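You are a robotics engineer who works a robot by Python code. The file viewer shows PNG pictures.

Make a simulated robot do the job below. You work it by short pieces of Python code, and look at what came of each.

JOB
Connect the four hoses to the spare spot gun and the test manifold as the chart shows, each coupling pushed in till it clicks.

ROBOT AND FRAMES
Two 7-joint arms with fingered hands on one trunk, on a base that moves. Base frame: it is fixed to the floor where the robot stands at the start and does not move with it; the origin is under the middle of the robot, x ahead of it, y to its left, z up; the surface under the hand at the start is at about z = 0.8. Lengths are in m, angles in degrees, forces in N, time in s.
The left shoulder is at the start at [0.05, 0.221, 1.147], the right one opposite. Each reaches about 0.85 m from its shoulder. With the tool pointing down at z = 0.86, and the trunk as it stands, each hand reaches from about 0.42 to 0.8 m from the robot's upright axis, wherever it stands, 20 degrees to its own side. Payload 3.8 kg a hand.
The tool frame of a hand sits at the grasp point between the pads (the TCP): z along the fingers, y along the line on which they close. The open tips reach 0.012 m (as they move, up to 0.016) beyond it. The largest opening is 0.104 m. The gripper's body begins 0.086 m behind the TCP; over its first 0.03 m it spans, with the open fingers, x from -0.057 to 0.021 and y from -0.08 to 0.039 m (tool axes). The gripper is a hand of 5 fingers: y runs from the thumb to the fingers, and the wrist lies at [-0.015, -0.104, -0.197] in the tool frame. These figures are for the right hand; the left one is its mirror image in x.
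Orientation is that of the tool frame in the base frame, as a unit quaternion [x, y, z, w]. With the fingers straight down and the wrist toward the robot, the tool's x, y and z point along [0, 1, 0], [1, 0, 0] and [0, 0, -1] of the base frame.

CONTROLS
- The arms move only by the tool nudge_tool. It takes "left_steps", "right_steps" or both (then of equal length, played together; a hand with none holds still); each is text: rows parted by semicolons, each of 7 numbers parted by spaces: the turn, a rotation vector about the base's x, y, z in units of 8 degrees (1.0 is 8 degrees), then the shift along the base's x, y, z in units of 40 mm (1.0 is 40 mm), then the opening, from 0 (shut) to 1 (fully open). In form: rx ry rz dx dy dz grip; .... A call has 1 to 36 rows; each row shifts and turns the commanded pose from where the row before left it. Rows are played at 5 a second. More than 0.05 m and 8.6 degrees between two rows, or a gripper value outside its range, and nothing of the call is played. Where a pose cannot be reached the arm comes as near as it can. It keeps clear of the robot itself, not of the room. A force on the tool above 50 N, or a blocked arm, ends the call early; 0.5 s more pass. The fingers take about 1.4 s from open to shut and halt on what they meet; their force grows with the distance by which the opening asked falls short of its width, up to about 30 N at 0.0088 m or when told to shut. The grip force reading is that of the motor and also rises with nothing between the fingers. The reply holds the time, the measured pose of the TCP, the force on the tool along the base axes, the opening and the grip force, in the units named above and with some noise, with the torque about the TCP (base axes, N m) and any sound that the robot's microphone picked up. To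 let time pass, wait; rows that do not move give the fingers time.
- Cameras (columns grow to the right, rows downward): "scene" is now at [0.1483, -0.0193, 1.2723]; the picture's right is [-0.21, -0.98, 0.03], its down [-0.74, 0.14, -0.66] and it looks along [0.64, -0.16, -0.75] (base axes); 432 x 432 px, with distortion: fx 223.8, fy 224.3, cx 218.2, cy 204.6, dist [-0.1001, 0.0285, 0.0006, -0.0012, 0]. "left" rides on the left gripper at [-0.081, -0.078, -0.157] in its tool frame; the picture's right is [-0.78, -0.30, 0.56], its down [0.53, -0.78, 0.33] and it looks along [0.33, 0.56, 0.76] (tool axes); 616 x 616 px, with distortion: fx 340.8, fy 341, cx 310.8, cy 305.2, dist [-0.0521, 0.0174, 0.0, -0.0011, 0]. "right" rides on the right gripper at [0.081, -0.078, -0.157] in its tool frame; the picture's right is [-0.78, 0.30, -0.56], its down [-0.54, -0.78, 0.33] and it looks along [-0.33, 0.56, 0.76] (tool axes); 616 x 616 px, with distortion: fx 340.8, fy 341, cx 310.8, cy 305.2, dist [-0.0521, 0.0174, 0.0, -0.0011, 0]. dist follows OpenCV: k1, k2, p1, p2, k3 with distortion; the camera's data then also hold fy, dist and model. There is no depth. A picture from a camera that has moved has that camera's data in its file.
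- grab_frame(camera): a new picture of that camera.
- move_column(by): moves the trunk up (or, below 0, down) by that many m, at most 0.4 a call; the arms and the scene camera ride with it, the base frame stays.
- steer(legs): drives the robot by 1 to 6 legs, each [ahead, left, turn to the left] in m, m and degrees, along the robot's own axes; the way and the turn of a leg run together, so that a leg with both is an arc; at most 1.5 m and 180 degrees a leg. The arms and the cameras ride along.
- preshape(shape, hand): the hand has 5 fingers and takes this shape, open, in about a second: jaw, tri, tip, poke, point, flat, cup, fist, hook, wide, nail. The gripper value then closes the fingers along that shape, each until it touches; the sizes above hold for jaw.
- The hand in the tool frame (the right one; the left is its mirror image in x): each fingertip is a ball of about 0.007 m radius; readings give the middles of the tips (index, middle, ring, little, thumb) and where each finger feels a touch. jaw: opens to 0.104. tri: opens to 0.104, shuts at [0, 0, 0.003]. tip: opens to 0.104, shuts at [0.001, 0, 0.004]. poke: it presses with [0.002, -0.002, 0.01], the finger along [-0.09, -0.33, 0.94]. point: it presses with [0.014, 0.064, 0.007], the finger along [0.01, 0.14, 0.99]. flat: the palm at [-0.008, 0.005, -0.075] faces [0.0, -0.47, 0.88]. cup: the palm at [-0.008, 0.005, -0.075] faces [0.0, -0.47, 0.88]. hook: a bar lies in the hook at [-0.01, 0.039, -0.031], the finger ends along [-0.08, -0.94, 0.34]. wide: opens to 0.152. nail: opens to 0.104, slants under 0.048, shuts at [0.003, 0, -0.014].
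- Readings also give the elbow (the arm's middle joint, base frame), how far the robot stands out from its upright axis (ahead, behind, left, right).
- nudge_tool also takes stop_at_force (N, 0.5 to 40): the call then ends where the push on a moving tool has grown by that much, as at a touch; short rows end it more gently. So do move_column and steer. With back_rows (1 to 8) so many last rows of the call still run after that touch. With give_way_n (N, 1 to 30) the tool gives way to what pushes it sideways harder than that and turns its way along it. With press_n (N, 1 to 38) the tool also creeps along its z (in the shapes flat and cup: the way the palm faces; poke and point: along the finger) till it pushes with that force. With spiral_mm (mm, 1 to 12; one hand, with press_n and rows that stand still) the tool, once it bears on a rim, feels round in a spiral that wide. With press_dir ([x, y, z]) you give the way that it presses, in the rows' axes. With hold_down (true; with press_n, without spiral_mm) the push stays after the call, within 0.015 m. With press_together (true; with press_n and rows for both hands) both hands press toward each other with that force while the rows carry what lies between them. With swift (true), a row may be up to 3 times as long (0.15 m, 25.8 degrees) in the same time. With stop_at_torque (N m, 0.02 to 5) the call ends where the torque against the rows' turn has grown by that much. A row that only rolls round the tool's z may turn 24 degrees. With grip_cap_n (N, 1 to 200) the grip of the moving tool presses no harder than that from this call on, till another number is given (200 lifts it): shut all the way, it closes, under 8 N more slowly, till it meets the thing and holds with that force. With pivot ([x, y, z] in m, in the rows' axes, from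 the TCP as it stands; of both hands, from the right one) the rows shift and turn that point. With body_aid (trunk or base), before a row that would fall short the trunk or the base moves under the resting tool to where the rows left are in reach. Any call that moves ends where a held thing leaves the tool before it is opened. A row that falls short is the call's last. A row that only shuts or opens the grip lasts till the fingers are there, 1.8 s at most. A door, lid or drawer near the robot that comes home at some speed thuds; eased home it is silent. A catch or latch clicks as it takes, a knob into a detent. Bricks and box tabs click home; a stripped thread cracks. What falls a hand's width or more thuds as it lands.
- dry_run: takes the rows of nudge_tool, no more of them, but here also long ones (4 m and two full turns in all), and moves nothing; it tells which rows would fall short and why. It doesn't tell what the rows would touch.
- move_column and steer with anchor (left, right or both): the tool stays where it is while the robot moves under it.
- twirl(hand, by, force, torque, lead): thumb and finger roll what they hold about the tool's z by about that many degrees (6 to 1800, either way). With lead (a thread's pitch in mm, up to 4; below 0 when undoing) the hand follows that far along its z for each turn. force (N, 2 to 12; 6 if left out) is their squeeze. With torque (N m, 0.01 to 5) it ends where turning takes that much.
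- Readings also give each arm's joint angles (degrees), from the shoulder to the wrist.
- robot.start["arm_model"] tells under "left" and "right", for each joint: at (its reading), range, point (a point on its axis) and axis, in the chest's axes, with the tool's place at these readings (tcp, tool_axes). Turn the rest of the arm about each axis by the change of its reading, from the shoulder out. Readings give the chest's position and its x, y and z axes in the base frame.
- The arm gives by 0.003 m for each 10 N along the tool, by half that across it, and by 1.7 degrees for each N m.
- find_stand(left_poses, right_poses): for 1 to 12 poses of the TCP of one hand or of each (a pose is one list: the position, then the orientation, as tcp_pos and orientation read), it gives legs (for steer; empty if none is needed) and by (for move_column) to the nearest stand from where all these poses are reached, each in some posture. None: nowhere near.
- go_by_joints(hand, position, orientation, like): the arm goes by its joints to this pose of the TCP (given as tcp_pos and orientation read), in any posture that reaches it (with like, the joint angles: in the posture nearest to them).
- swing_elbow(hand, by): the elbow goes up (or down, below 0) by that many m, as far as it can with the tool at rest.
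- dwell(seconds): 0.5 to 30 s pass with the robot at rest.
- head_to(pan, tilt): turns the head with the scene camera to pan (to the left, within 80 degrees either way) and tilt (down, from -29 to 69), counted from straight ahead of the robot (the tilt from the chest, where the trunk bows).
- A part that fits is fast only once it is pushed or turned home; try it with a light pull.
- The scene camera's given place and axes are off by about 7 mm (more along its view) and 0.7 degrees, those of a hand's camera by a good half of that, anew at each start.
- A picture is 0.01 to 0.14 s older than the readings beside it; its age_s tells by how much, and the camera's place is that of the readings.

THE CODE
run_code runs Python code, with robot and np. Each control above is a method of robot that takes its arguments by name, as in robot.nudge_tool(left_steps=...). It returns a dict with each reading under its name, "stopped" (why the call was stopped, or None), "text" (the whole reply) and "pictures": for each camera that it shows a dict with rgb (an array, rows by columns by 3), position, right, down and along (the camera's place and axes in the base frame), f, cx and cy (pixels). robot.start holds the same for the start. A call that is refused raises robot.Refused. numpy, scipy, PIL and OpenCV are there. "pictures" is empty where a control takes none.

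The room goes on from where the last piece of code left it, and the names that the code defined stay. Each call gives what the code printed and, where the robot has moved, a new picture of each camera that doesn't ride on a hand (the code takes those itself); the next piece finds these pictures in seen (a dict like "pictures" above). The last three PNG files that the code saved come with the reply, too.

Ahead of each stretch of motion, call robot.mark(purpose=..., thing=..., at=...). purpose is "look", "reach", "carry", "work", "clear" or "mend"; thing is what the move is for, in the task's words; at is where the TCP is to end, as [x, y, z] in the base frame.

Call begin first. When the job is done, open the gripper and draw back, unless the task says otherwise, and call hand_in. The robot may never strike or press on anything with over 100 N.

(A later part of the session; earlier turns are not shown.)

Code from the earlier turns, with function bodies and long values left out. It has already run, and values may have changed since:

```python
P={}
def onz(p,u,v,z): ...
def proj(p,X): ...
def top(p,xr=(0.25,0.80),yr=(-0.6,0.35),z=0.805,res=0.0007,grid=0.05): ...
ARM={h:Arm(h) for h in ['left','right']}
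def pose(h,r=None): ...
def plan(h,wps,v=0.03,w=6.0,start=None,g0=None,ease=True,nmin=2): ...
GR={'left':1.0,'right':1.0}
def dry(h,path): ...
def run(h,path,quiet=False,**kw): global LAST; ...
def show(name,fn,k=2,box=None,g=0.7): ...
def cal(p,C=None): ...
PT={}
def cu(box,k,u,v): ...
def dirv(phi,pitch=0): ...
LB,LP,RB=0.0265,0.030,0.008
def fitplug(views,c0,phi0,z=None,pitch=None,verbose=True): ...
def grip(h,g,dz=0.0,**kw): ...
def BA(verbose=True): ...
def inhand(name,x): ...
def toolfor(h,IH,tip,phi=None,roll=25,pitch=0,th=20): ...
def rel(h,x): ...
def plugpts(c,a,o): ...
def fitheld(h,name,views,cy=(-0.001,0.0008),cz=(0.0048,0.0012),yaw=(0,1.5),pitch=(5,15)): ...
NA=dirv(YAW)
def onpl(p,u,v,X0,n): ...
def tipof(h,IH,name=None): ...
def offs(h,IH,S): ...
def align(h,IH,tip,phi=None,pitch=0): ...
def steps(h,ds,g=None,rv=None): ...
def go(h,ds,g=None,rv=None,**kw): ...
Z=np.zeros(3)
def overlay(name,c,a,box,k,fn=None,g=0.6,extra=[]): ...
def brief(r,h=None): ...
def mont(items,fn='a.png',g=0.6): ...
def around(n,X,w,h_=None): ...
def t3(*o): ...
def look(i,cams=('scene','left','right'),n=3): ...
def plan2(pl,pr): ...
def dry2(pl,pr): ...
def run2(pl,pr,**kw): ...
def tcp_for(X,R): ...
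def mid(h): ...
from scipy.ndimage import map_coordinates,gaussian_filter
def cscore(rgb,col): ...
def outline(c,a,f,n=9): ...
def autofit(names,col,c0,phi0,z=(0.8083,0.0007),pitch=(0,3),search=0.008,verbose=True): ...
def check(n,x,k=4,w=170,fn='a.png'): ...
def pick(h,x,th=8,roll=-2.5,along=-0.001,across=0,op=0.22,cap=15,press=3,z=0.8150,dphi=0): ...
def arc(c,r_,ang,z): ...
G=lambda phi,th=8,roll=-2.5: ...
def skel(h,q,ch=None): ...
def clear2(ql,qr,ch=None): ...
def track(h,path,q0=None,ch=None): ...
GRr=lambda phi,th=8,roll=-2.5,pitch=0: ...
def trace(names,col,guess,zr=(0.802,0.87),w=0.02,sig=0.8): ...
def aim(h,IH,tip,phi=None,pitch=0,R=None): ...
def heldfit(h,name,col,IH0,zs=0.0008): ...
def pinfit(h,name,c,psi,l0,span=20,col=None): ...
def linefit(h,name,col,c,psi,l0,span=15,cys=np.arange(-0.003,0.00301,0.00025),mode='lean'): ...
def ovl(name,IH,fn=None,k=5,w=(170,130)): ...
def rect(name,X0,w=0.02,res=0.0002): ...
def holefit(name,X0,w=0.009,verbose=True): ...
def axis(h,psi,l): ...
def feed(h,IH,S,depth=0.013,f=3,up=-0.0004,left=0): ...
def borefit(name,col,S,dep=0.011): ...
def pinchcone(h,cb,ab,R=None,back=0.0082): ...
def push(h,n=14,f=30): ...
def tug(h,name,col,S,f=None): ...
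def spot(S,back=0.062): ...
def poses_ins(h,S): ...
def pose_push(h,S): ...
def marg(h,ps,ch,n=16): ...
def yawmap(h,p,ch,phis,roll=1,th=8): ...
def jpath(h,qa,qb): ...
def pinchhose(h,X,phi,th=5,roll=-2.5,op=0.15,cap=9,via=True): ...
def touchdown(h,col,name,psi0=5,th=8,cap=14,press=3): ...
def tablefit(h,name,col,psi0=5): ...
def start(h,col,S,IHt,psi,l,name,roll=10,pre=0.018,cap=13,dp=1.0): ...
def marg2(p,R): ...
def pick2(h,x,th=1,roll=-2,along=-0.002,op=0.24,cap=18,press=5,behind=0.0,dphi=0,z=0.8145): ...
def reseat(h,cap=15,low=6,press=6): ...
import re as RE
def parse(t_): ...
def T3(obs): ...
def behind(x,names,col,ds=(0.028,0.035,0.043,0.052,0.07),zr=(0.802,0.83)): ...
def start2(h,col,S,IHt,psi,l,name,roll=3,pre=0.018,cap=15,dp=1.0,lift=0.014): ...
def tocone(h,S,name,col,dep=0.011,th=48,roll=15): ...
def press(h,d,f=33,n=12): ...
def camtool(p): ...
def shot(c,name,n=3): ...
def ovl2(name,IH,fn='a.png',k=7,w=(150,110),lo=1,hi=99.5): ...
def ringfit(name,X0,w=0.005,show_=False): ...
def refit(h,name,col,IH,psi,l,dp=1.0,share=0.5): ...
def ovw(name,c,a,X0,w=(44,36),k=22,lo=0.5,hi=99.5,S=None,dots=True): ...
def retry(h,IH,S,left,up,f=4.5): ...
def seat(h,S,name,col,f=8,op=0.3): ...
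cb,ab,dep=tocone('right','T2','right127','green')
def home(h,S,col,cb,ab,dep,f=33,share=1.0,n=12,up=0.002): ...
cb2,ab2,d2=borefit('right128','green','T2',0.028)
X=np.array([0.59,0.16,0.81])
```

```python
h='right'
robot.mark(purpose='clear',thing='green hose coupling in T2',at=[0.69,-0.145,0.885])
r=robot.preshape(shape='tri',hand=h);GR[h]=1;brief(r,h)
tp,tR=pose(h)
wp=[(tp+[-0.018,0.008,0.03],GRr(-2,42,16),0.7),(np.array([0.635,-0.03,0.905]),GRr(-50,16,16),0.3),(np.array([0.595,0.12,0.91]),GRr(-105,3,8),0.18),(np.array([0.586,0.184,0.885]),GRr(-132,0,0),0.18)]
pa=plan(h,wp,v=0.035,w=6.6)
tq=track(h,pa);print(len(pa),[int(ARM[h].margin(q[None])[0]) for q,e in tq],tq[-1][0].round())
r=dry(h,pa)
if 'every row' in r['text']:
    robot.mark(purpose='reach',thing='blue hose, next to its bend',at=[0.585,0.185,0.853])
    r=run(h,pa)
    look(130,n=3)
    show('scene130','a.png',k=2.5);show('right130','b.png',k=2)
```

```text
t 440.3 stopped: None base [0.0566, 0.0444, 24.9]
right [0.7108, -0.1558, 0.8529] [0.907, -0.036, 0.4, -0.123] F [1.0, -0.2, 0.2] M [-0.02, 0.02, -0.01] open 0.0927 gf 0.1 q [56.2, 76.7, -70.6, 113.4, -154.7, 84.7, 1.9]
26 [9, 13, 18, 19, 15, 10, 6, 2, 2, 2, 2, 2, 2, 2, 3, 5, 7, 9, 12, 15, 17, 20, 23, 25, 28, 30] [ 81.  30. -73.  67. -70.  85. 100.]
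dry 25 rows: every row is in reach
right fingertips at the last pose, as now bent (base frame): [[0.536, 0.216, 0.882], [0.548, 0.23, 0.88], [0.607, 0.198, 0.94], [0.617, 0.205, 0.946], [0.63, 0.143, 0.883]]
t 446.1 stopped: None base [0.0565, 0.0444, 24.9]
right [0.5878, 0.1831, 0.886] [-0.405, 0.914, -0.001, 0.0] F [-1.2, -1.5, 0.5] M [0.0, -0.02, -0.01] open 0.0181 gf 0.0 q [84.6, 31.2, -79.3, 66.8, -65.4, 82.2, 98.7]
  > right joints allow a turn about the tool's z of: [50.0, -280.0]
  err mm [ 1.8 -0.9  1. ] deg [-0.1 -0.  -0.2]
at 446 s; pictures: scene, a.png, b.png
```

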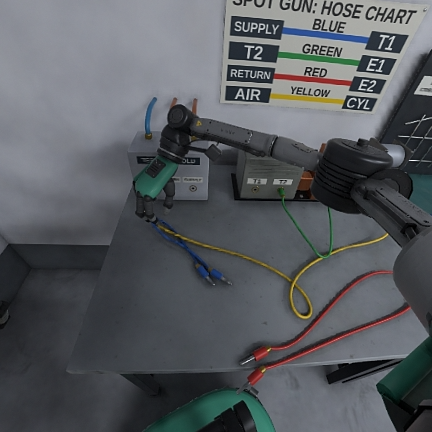

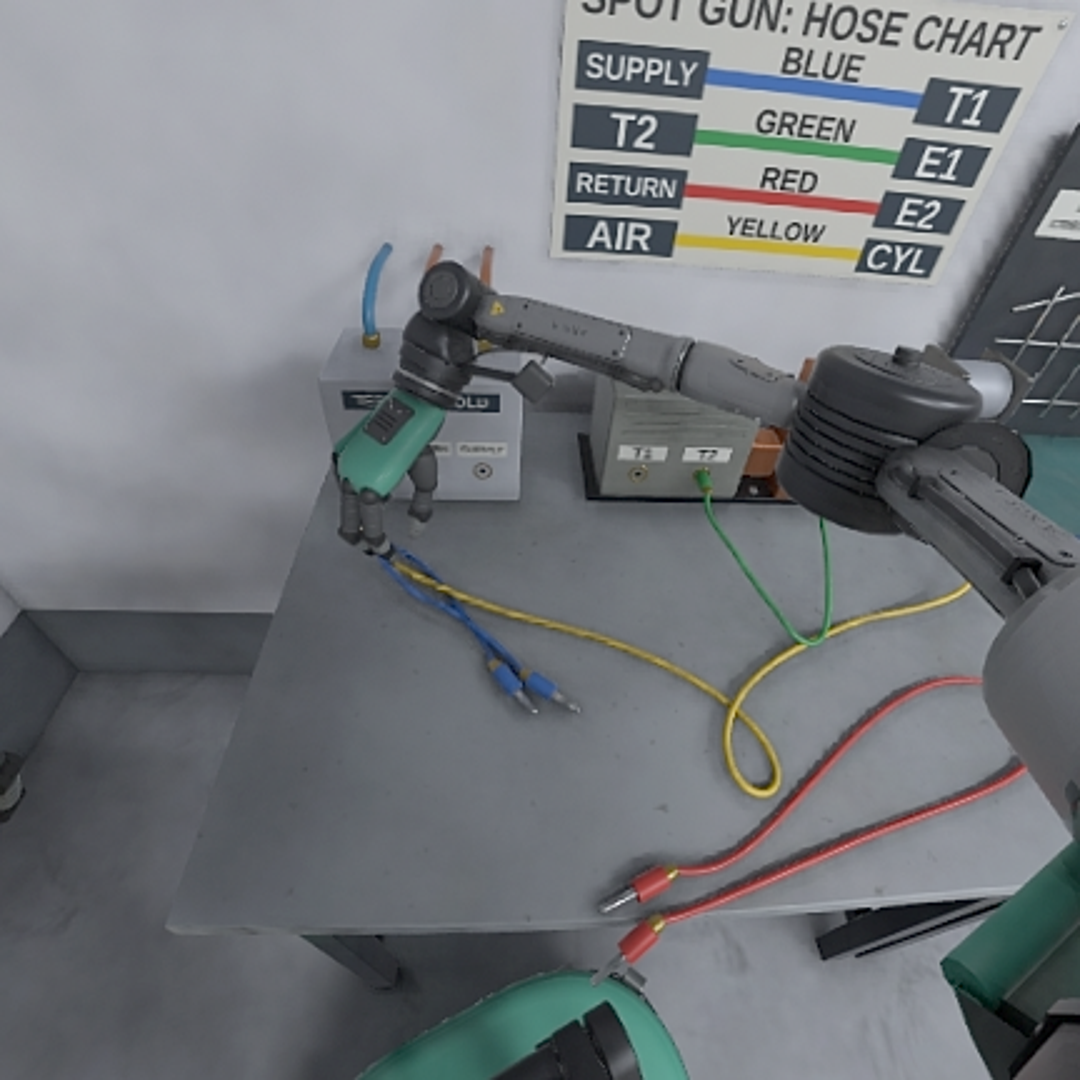

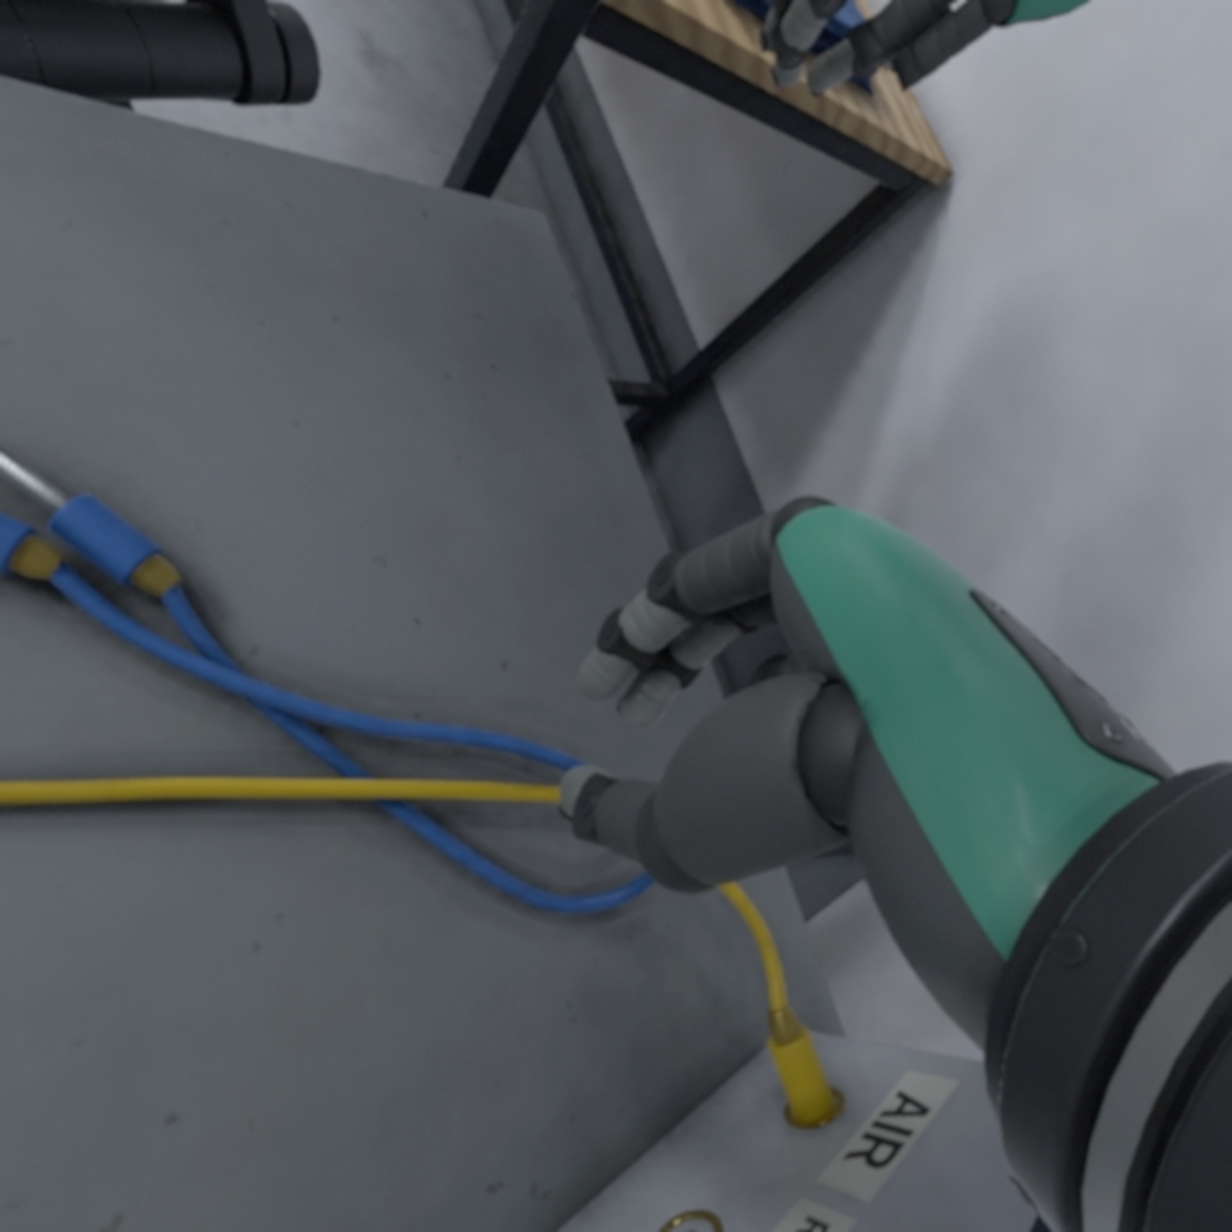

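```python
def curve3(nA,ptsA,nB,col,zr=(0.80,0.87),k=2):
    """hose points clicked in picture A, depth from the colour ridge in picture B"""
    pA=cal(P[nA]);pB=cal(P[nB]);S=gaussian_filter(cscore(pB['rgb'],col),0.7);o=[]
    for u,v in ptsA:
        z=np.arange(*zr,0.0003);X=np.array([onz(pA,u/k-0.25,v/k-0.25,z_) for z_ in z]);uv=proj(pB,X);s=map_coordinates(S,[uv[:,1],uv[:,0]],order=3)
        pk=[i for i in range(1,len(z)-1) if s[i]>s[i-1] and s[i]>=s[i+1] and s[i]>0.4*s.max()];print((u,v),[(X[i].round(4).tolist(),round(s[i],2)) for i in pk]);o.append([X[i] for i in pk])
    return o
o=curve3('right130',[(565,763),(530,749),(490,739),(440,733),(390,728),(330,716),(270,696),(200,668),(120,624)],'scene129','blue')
print('yellow');o2=curve3('right130',[(550,793),(480,791),(400,789),(250,789)],'scene129','yellow')
print('lower');o3=curve3('right130',[(640,886),(580,904),(520,890),(440,838)],'scene129','blue')
```

```text
(565, 763) [([0.5891, 0.2005, 0.8309], np.float64(0.11)), ([0.5891, 0.1831, 0.8594], np.float64(0.12))]
(530, 749) [([0.5807, 0.19, 0.8279], np.float64(0.11)), ([0.5819, 0.1724, 0.8597], np.float64(0.14))]
(490, 739) [([0.5731, 0.1784, 0.8228], np.float64(0.12)), ([0.5755, 0.1619, 0.8564], np.float64(0.11))]
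(440, 733) [([0.5663, 0.1628, 0.8183], np.float64(0.11)), ([0.5694, 0.1498, 0.8498], np.float64(0.08))]
(390, 728) [([0.5602, 0.1474, 0.815], np.float64(0.12))]
(330, 716) [([0.5525, 0.1282, 0.8189], np.float64(0.18))]
(270, 696) [([0.5406, 0.1139, 0.8093], np.float64(0.14))]
(200, 668) [([0.5266, 0.0965, 0.8045], np.float64(0.17))]
(120, 624) [([0.5093, 0.0775, 0.8057], np.float64(0.12))]
yellow
(550, 793) [([0.5976, 0.192, 0.8294], np.float64(0.14))]
(480, 791) [([0.5895, 0.1708, 0.8201], np.float64(0.18))]
(400, 789) [([0.5809, 0.1464, 0.8129], np.float64(0.22))]
(250, 789) [([0.5679, 0.1033, 0.8063], np.float64(0.16))]
lower
(640, 886) [([0.643, 0.2256, 0.8174], np.float64(0.15))]
(580, 904) [([0.6418, 0.2046, 0.8057], np.float64(0.1))]
(520, 890) [([0.6282, 0.1825, 0.8051], np.float64(0.12))]
(440, 838) [([0.6006, 0.156, 0.8117], np.float64(0.07))]
at 446 s; pictures: none, as the robot has not moved
```

```python
robot.mark(purpose='reach',thing='blue hose, next to its bend',at=[0.570,0.178,0.826])
n_=dirv(-118-90)
r=pinchhose('right',np.array([0.5725,0.177,0.8215])+n_*0.002,-118,th=-12,roll=-2,op=0.15,cap=10)
shot('right','right131',1);show('right131','a.png',k=2)
```

```text
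stop None err [ 0.2 -1.1  0.9] [0.1, -1.1, 0.3]
t 449.9 stopped: None base [0.0565, 0.0444, 24.9]
right [0.5699, 0.1766, 0.8264] [-0.511, 0.853, 0.067, 0.081] F [0.2, -0.1, 0.6] M [-0.03, 0.0, 0.04] open 0.0001 gf 10.1 q [76.1, 35.6, -78.0, 73.0, -66.3, 76.4, 78.2]
  > left_mean force: [0.2, -0.19, -0.23]
  > right_mean force: [-0.08, 0.17, 0.16]
  > right joints allow a turn about the tool's z of: [60.0, -300.0]
[[0.0086, 0.0047, 0.0055], [-0.0091, 0.0047, 0.0052], [-0.0247, -0.0071, -0.058], [-0.0365, -0.0087, -0.0647], [-0.0002, -0.0085, 0.0049]] [0.57   0.1731 0.8204]
at 450 s; pictures: scene, a.png
```

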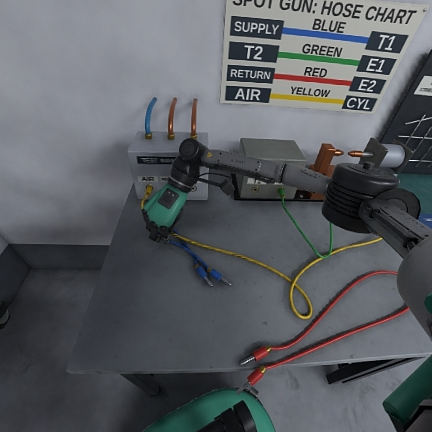

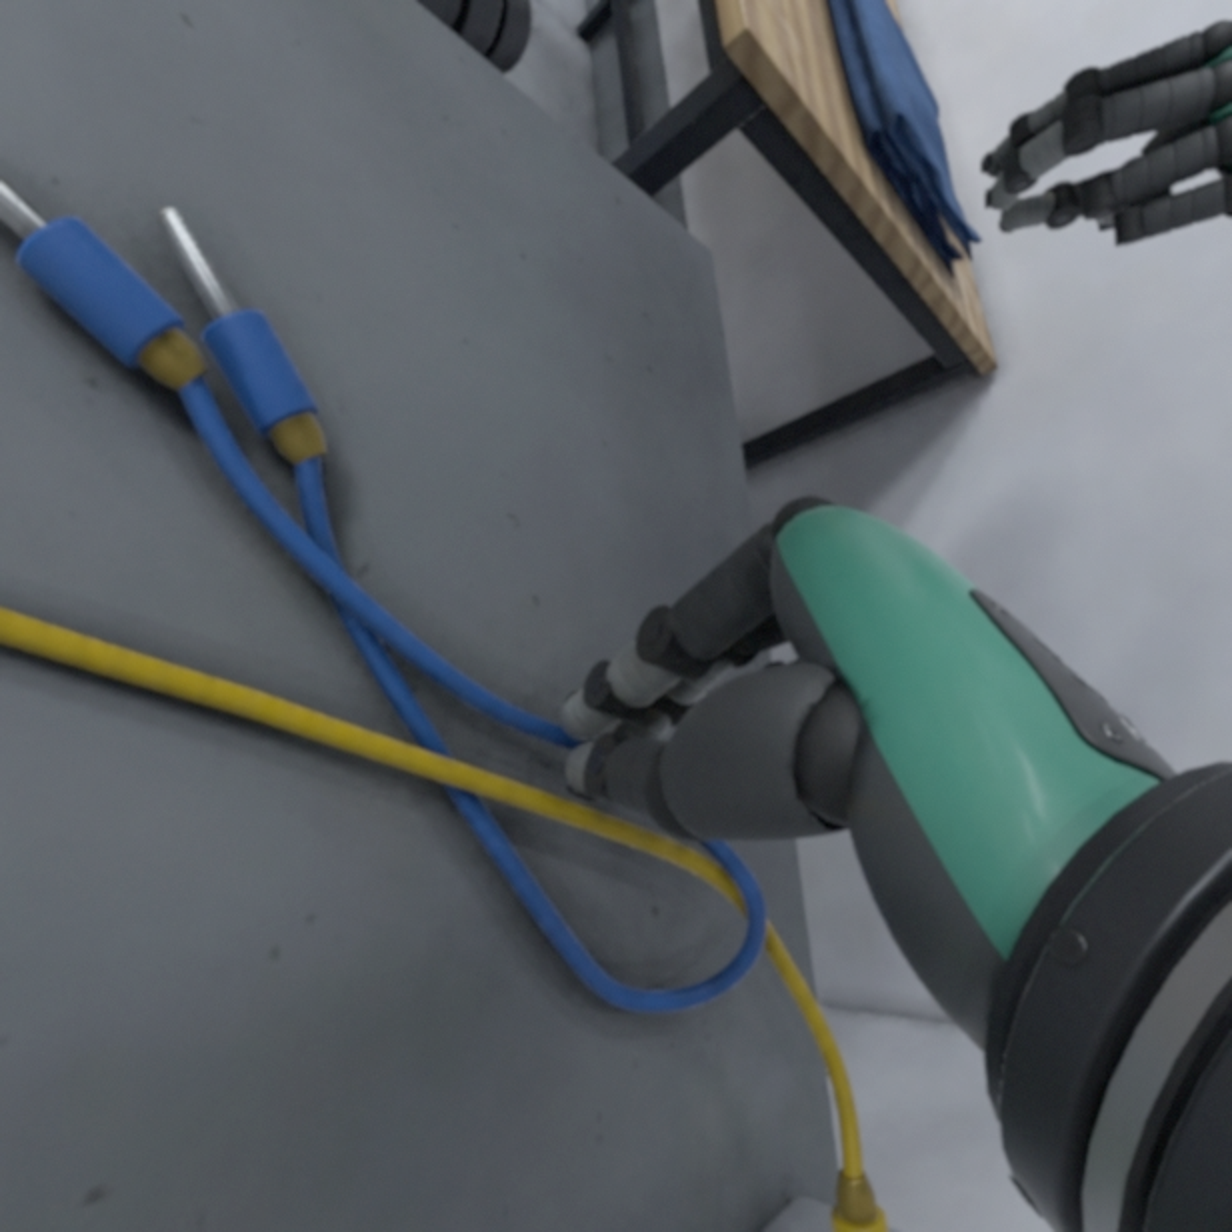

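```python
robot.mark(purpose='carry',thing='blue hose, drawn from under the yellow one and turned toward T1 and SUPPLY',at=[0.465,-0.045,0.82])
r=run(h,plan(h,[(np.array([0.585,0.172,0.885]),GRr(-114,-8,6),0)],v=0.016,w=4));print(r['right_fingertips'])
shot('right','right132',1);show('right132','a.png',k=2)
```

```text
t 451.4 stopped: None base [0.0565, 0.0444, 24.9]
right [0.5853, 0.1711, 0.8865] [-0.544, 0.835, -0.004, 0.085] F [-0.2, -0.4, 0.1] M [-0.02, 0.03, 0.0] open 0.0001 gf 9.7 q [85.0, 33.7, -79.3, 73.1, -69.6, 85.1, 83.2]
  > right joints allow a turn about the tool's z of: [70.0, -270.0]
  err mm [ 0.3 -0.9  1.5] deg [ 0.1  0.3 -0.2]
[[0.0075, 0.0007, 0.003], [-0.0104, 0.0047, 0.0047], [-0.0247, -0.0037, -0.0665], [-0.0362, -0.0051, -0.0702], [-0.0009, -0.0077, 0.0029]]
at 452 s; pictures: scene, a.png
```

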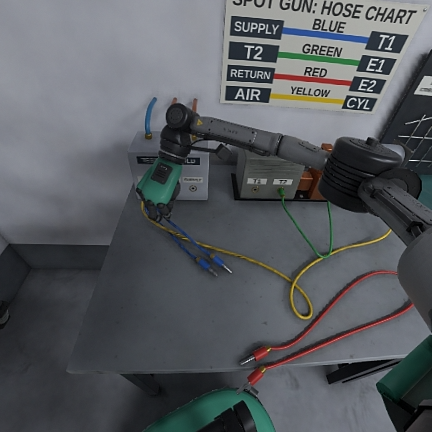

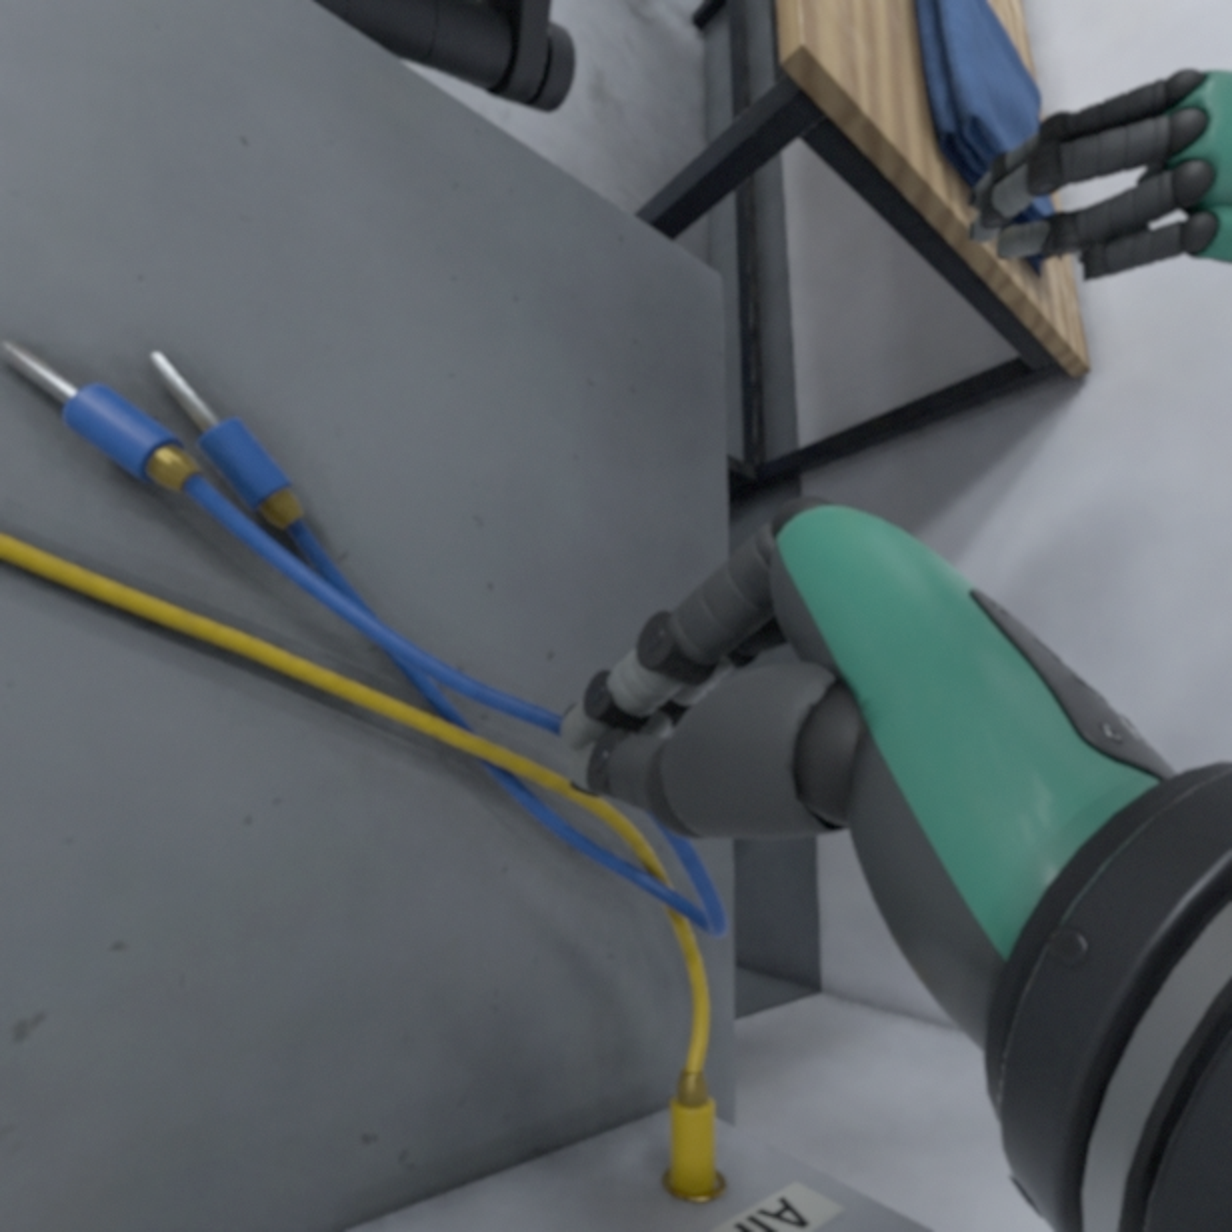

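```python
look(133,n=3)
X=np.array([0.58,0.16,0.84])
mont([('scene133',around('scene133',X,110),7),('right133',(200,300,400,500),4)],'a.png')
o=curve3('right133',[(550,720),(490,700),(420,662),(350,608),(280,555),(210,500)],'scene133','blue',zr=(0.80,0.91))
print('apex');o=curve3('right133',[(670,840),(700,885),(718,928),(650,885),(570,835)],'scene133','blue',zr=(0.80,0.91))
print('yellow');o=curve3('right133',[(300,668),(450,733),(560,785),(640,850)],'scene133','yellow',zr=(0.80,0.91))
```

```text
(550, 720) [([0.5787, 0.16, 0.8696], np.float64(0.12))]
(490, 700) [([0.5699, 0.1601, 0.8309], np.float64(0.07)), ([0.5738, 0.1452, 0.8588], np.float64(0.11))]
(420, 662) [([0.5579, 0.1398, 0.815], np.float64(0.11)), ([0.564, 0.1263, 0.8483], np.float64(0.14))]
(350, 608) [([0.5407, 0.1171, 0.8021], np.float64(0.13)), ([0.5499, 0.1062, 0.8399], np.float64(0.1))]
(280, 555) [([0.5359, 0.0866, 0.8297], np.float64(0.13))]
(210, 500) [([0.5231, 0.0662, 0.8252], np.float64(0.13))]
apex
(670, 840) [([0.614, 0.2204, 0.8591], np.float64(0.04)), ([0.612, 0.1972, 0.8837], np.float64(0.04))]
(700, 885) [([0.6288, 0.2304, 0.8645], np.float64(0.08))]
(718, 928) []
(650, 885) [([0.6314, 0.2274, 0.8417], np.float64(0.05)), ([0.627, 0.2023, 0.8696], np.float64(0.03))]
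(570, 835) [([0.6144, 0.1978, 0.8303], np.float64(0.04))]
yellow
(300, 668) []
(450, 733) [([0.5818, 0.1505, 0.8225], np.float64(0.15))]
(560, 785) [([0.597, 0.1915, 0.8309], np.float64(0.1))]
(640, 850) [([0.6193, 0.2252, 0.8378], np.float64(0.09))]
at 452 s; pictures: a.png
```

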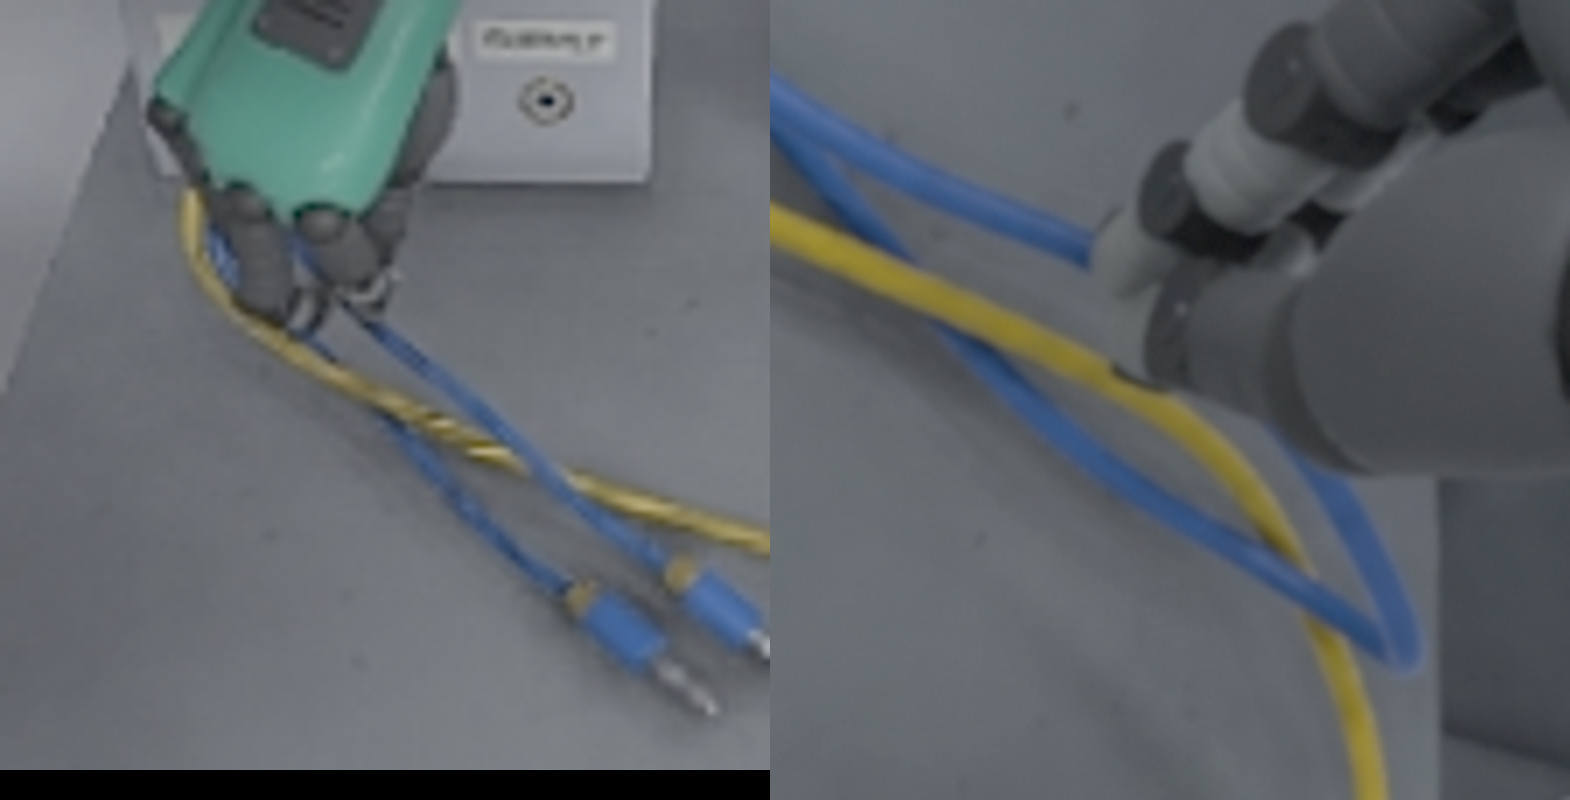

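```python
robot.mark(purpose='mend',thing='blue hose, deeper pinch',at=[0.572,0.176,0.832])
r=run(h,plan(h,[(np.array([0.5715,0.176,0.834]),GRr(-118,-12,-2),0)],v=0.016,w=4));print(r['right_fingertips'])
r=robot.nudge_tool(right_steps=steps(h,[Z],0.17));GR[h]=0.17;brief(r,h)
look(134,('right','scene'),n=3)
X=np.array([0.57,0.16,0.82])
mont([('scene134',around('scene134',X,100),7),('right134',(160,290,380,490),4)],'a.png')
```

```text
t 452.8 stopped: None base [0.0565, 0.0444, 24.9]
right [0.5723, 0.1792, 0.8341] [-0.512, 0.852, 0.067, 0.083] F [-0.1, -0.1, 1.1] M [-0.01, -0.05, 0.03] open 0.0001 gf 9.7 q [77.8, 35.8, -79.1, 72.9, -65.1, 76.4, 78.2]
  > right joints allow a turn about the tool's z of: [70.0, -300.0]
  err mm [0.8 3.2 0.1] deg [-0.  -0.4  0.2]
[[0.0076, -0.0015, 0.0028], [-0.0104, 0.0047, 0.0047], [-0.0247, -0.0037, -0.0665], [-0.0362, -0.0051, -0.0702], [-0.0009, -0.0077, 0.0029]]
t 453.8 stopped: None base [0.0565, 0.0444, 24.9]
right [0.5723, 0.1793, 0.8337] [-0.512, 0.852, 0.067, 0.083] F [0.3, 0.3, 0.7] M [0.0, 0.04, -0.04] open 0.0192 gf 0.1 q [77.7, 35.7, -79.1, 72.9, -65.1, 76.4, 78.2]
  > left_mean force: [0.11, 0.14, -0.04]
  > right_mean force: [0.11, 0.2, 0.47]
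  > right joints allow a turn about the tool's z of: [70.0, -300.0]
at 454 s; pictures: scene, a.png
```

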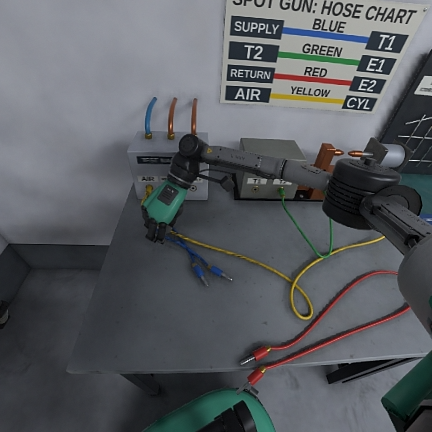

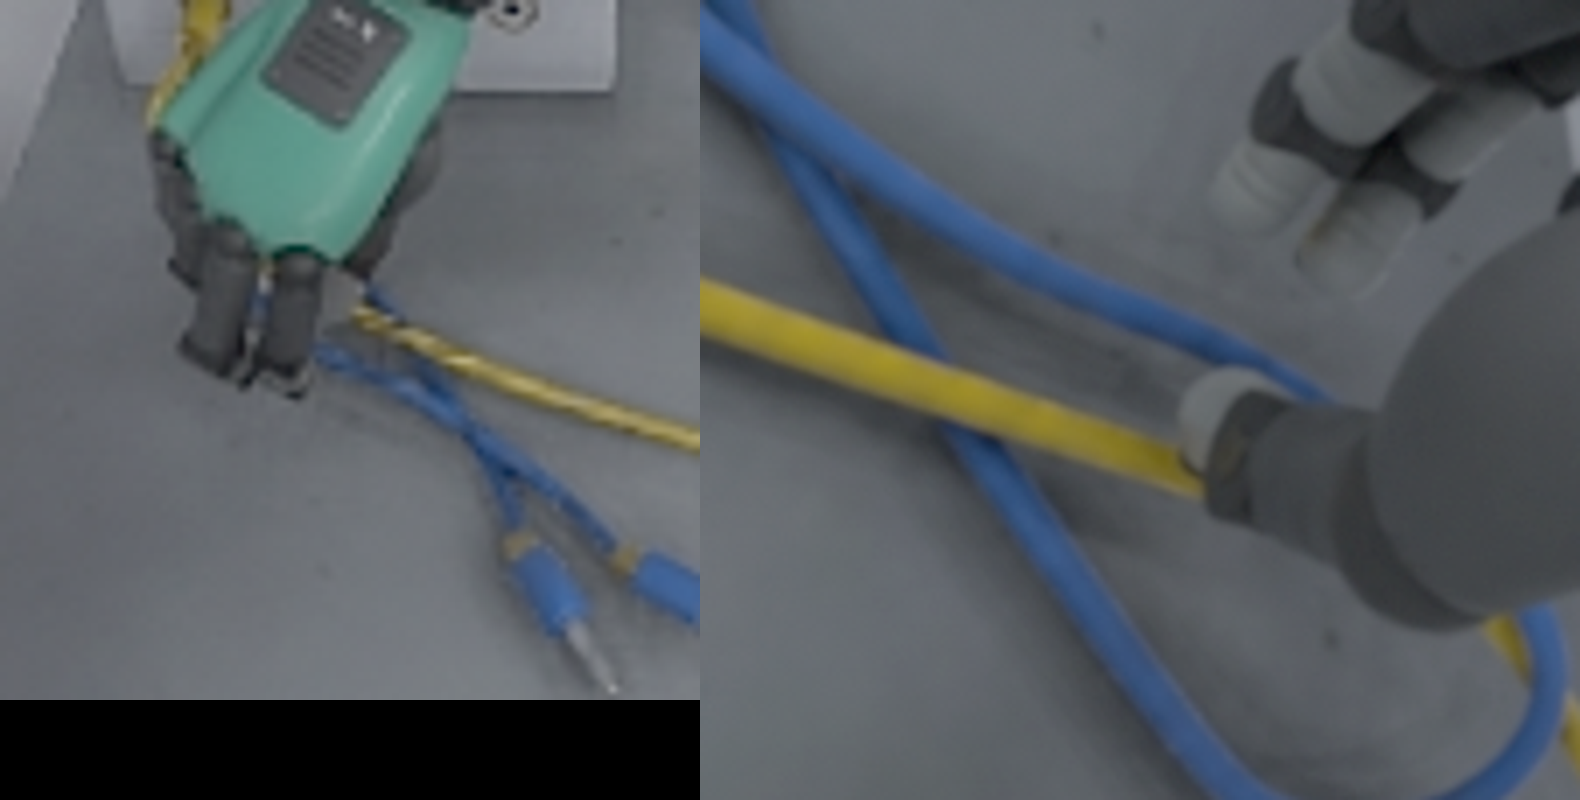

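```python
f=lambda u,v:((u-700)/4+160+0.125,(v/4+290)+0.125)
pts=[tuple(2*np.array(f(u,v))) for u,v in [(1320,393),(1260,360),(1190,335),(1100,298),(1000,250),(900,190)]]
o=curve3('right134',pts,'scene134','blue',zr=(0.80,0.85))
pA=cal(P['right134']);tp,tR=P['right134']['tool']
for z_ in (0.815,0.82,0.825):
    print(z_,[(tR.T@(onz(pA,u/2-.25,v/2-.25,z_)-tp)*1e3).round(1).tolist() for u,v in pts[:4]])
# apparent width
S=cscore(pA['rgb'],'blue')
for (u,v),(u2,v2) in zip(pts[1:-1],pts[2:]):
    d=np.array([u2-u,v2-v]);d/=np.linalg.norm(d);n=np.array([-d[1],d[0]]);t=np.arange(-12,12,0.1);c=(np.array([u+u2,v+v2])/4-.25)
    prof=np.mean([map_coordinates(S,((c+d*s)[None]+t[:,None]*n).T[::-1],order=1) for s in range(-4,5)],0);prof-=np.median(np.r_[prof[:20],prof[-20:]]);print('width px',round(prof.sum()*0.1/prof.max(),2))
print(tp)
```

```text
(np.float64(630.25), np.float64(776.75)) [([0.5819, 0.1947, 0.8237], np.float64(0.01))]
(np.float64(600.25), np.float64(760.25)) []
(np.float64(565.25), np.float64(747.75)) [([0.5728, 0.1735, 0.8177], np.float64(0.09)), ([0.576, 0.1503, 0.8435], np.float64(0.07))]
(np.float64(520.25), np.float64(729.25)) [([0.5675, 0.1595, 0.8141], np.float64(0.11))]
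(np.float64(470.25), np.float64(705.25)) [([0.5614, 0.1436, 0.8123], np.float64(0.11)), ([0.5632, 0.1373, 0.8216], np.float64(0.08))]
(np.float64(420.25), np.float64(675.25)) [([0.5548, 0.1272, 0.8135], np.float64(0.18))]
0.815 [[-23.7, 3.4, 23.1], [-9.7, 1.6, 20.0], [4.6, -2.1, 16.9], [21.6, -5.8, 13.1]]
0.82 [[-20.3, 0.7, 17.1], [-6.7, -1.0, 14.2], [7.2, -4.6, 11.1], [23.6, -8.2, 7.5]]
0.825 [[-16.8, -2.0, 11.2], [-3.7, -3.6, 8.4], [9.7, -7.1, 5.4], [25.6, -10.6, 1.9]]
width px 7.84
width px 9.33
width px 9.75
width px 10.68
[0.5716 0.1775 0.8325]
at 454 s; pictures: none, as the robot has not moved
```

```python
n_=dirv(-113-90)
r=pinchhose('right',np.array([0.574,0.176,0.8152])+n_*0.0015,-113,th=-14,roll=-2,op=0.16,cap=10,via=False)
shot('right','right135',1)
ft=r['right_fingertips'];gap=(ft[0][1]+ft[1][1])/2-ft[4][1];print('gap',gap)
if gap>0.0138:
    robot.mark(purpose='carry',thing='blue hose, drawn from under the yellow one and turned toward T1 and SUPPLY',at=[0.465,-0.045,0.82])
    r=run(h,plan(h,[(np.array([0.585,0.170,0.885]),GRr(-110,-14,6),0)],v=0.016,w=4));print(r['right_fingertips'])
    shot('right','right136',1);mont([('right135',(160,290,380,490),3),('right136',(160,290,380,490),3)],'a.png')
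else: mont([('right135',(160,290,380,490),4)],'a.png')
```

```text
stop None err [-0.6 -0.1 -1.6] [-0.4, 0.3, 0.7]
t 456.6 stopped: None base [0.0565, 0.0444, 24.9]
right [0.5725, 0.1764, 0.8199] [-0.545, 0.829, 0.081, 0.091] F [0.5, -0.1, -0.8] M [-0.01, 0.01, -0.04] open 0.0 gf 9.8 q [76.3, 34.8, -78.9, 70.3, -64.7, 78.0, 71.1]
  > left_mean force: [0.07, 0.04, 0.2]
  > right_mean force: [0.08, 0.26, 0.23]
  > right joints allow a turn about the tool's z of: [70.0, -310.0]
[[0.0096, 0.0046, 0.0045], [-0.0078, 0.0068, 0.0059], [-0.0252, -0.0075, -0.0587], [-0.0351, -0.0083, -0.0646], [0.0011, -0.011, 0.0051]] [0.5737 0.1715 0.8138]
gap 0.0167
t 458.2 stopped: None base [0.0565, 0.0444, 24.9]
right [0.5856, 0.1709, 0.8864] [-0.576, 0.807, 0.029, 0.128] F [-0.5, -0.2, -0.4] M [0.04, 0.0, -0.04] open 0.0 gf 10.2 q [84.1, 36.7, -78.8, 76.7, -68.5, 82.5, 76.0]
  > right joints allow a turn about the tool's z of: [80.0, -270.0]
  err mm [0.6 0.9 1.4] deg [0.  0.2 0.3]
[[0.0096, 0.0046, 0.0045], [-0.0078, 0.0068, 0.0059], [-0.0254, -0.0038, -0.0651], [-0.0367, -0.0049, -0.071], [0.0008, -0.0101, 0.0061]]
at 458 s; pictures: scene, a.png
```

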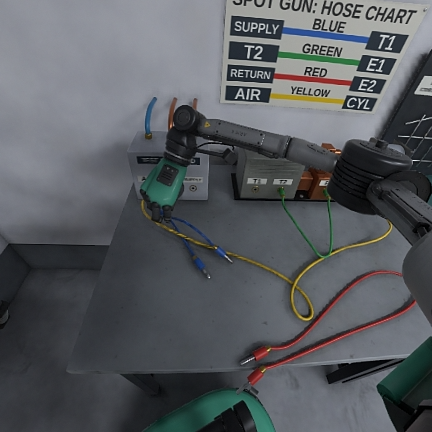

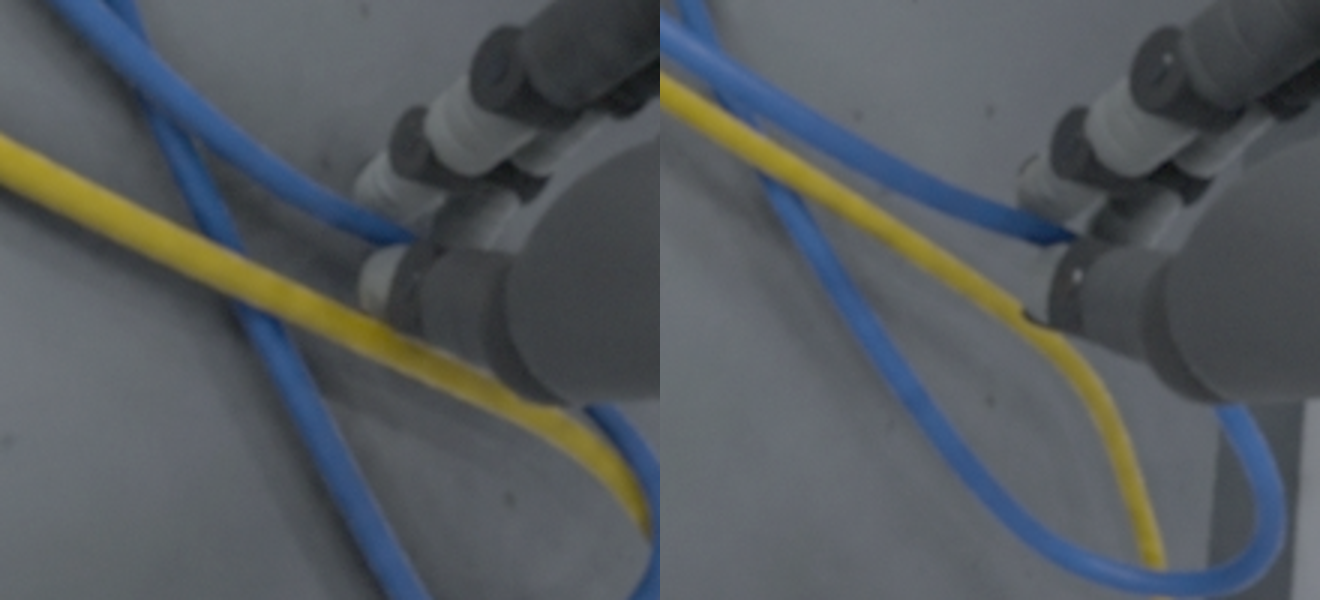

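```python
wpB=[(np.array([0.605,0.15,0.97]),GRr(-102,-8,22),0),(np.array([0.625,0.10,1.05]),GRr(-88,0,38),0),(np.array([0.63,0.05,1.085]),GRr(-72,10,48),0)]
pb=plan(h,wpB,v=0.018,w=5)
tq=track(h,pb);print(len(pb),[int(ARM[h].margin(q[None])[0]) for q,e in tq],tq[-1][0].round())
r=dry(h,pb)
if 'every row' in r['text']:
    r=run(h,pb);print(r['right_fingertips'])
    look(137,n=1)
    show('scene137','a.png',k=2.5);show('left137','b.png',k=1.6);show('right137','c.png',k=1.6)
```

```text
18 [32, 31, 30, 29, 27, 25, 23, 21, 19, 16, 14, 13, 11, 10, 10, 9, 9, 8] [112.  49. -83. 103. -91. 106.  66.]
dry 17 rows: every row is in reach
right fingertips at the last pose, as now bent (base frame): [[0.633, 0.038, 1.079], [0.629, 0.056, 1.075], [0.579, 0.07, 1.128], [0.574, 0.082, 1.131], [0.641, 0.05, 1.089]]
t 462.0 stopped: None base [0.0565, 0.0444, 24.9]
right [0.6291, 0.0496, 1.0847] [0.713, -0.564, 0.304, -0.285] F [-0.7, 0.3, -0.2] M [0.07, 0.01, 0.03] open 0.0 gf 10.4 q [110.5, 49.7, -82.1, 103.8, -91.4, 106.5, 66.3]
  > right joints allow a turn about the tool's z of: [110.0, -170.0]
  err mm [-0.9 -0.4 -0.3] deg [ 0.3 -0.4 -0.1]
[[0.0098, 0.0061, 0.0049], [-0.0078, 0.0068, 0.0059], [-0.0254, -0.0038, -0.0651], [-0.0367, -0.0049, -0.071], [0.0008, -0.0101, 0.0061]]
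at 463 s; pictures: scene, a.png, b.png, c.png
```

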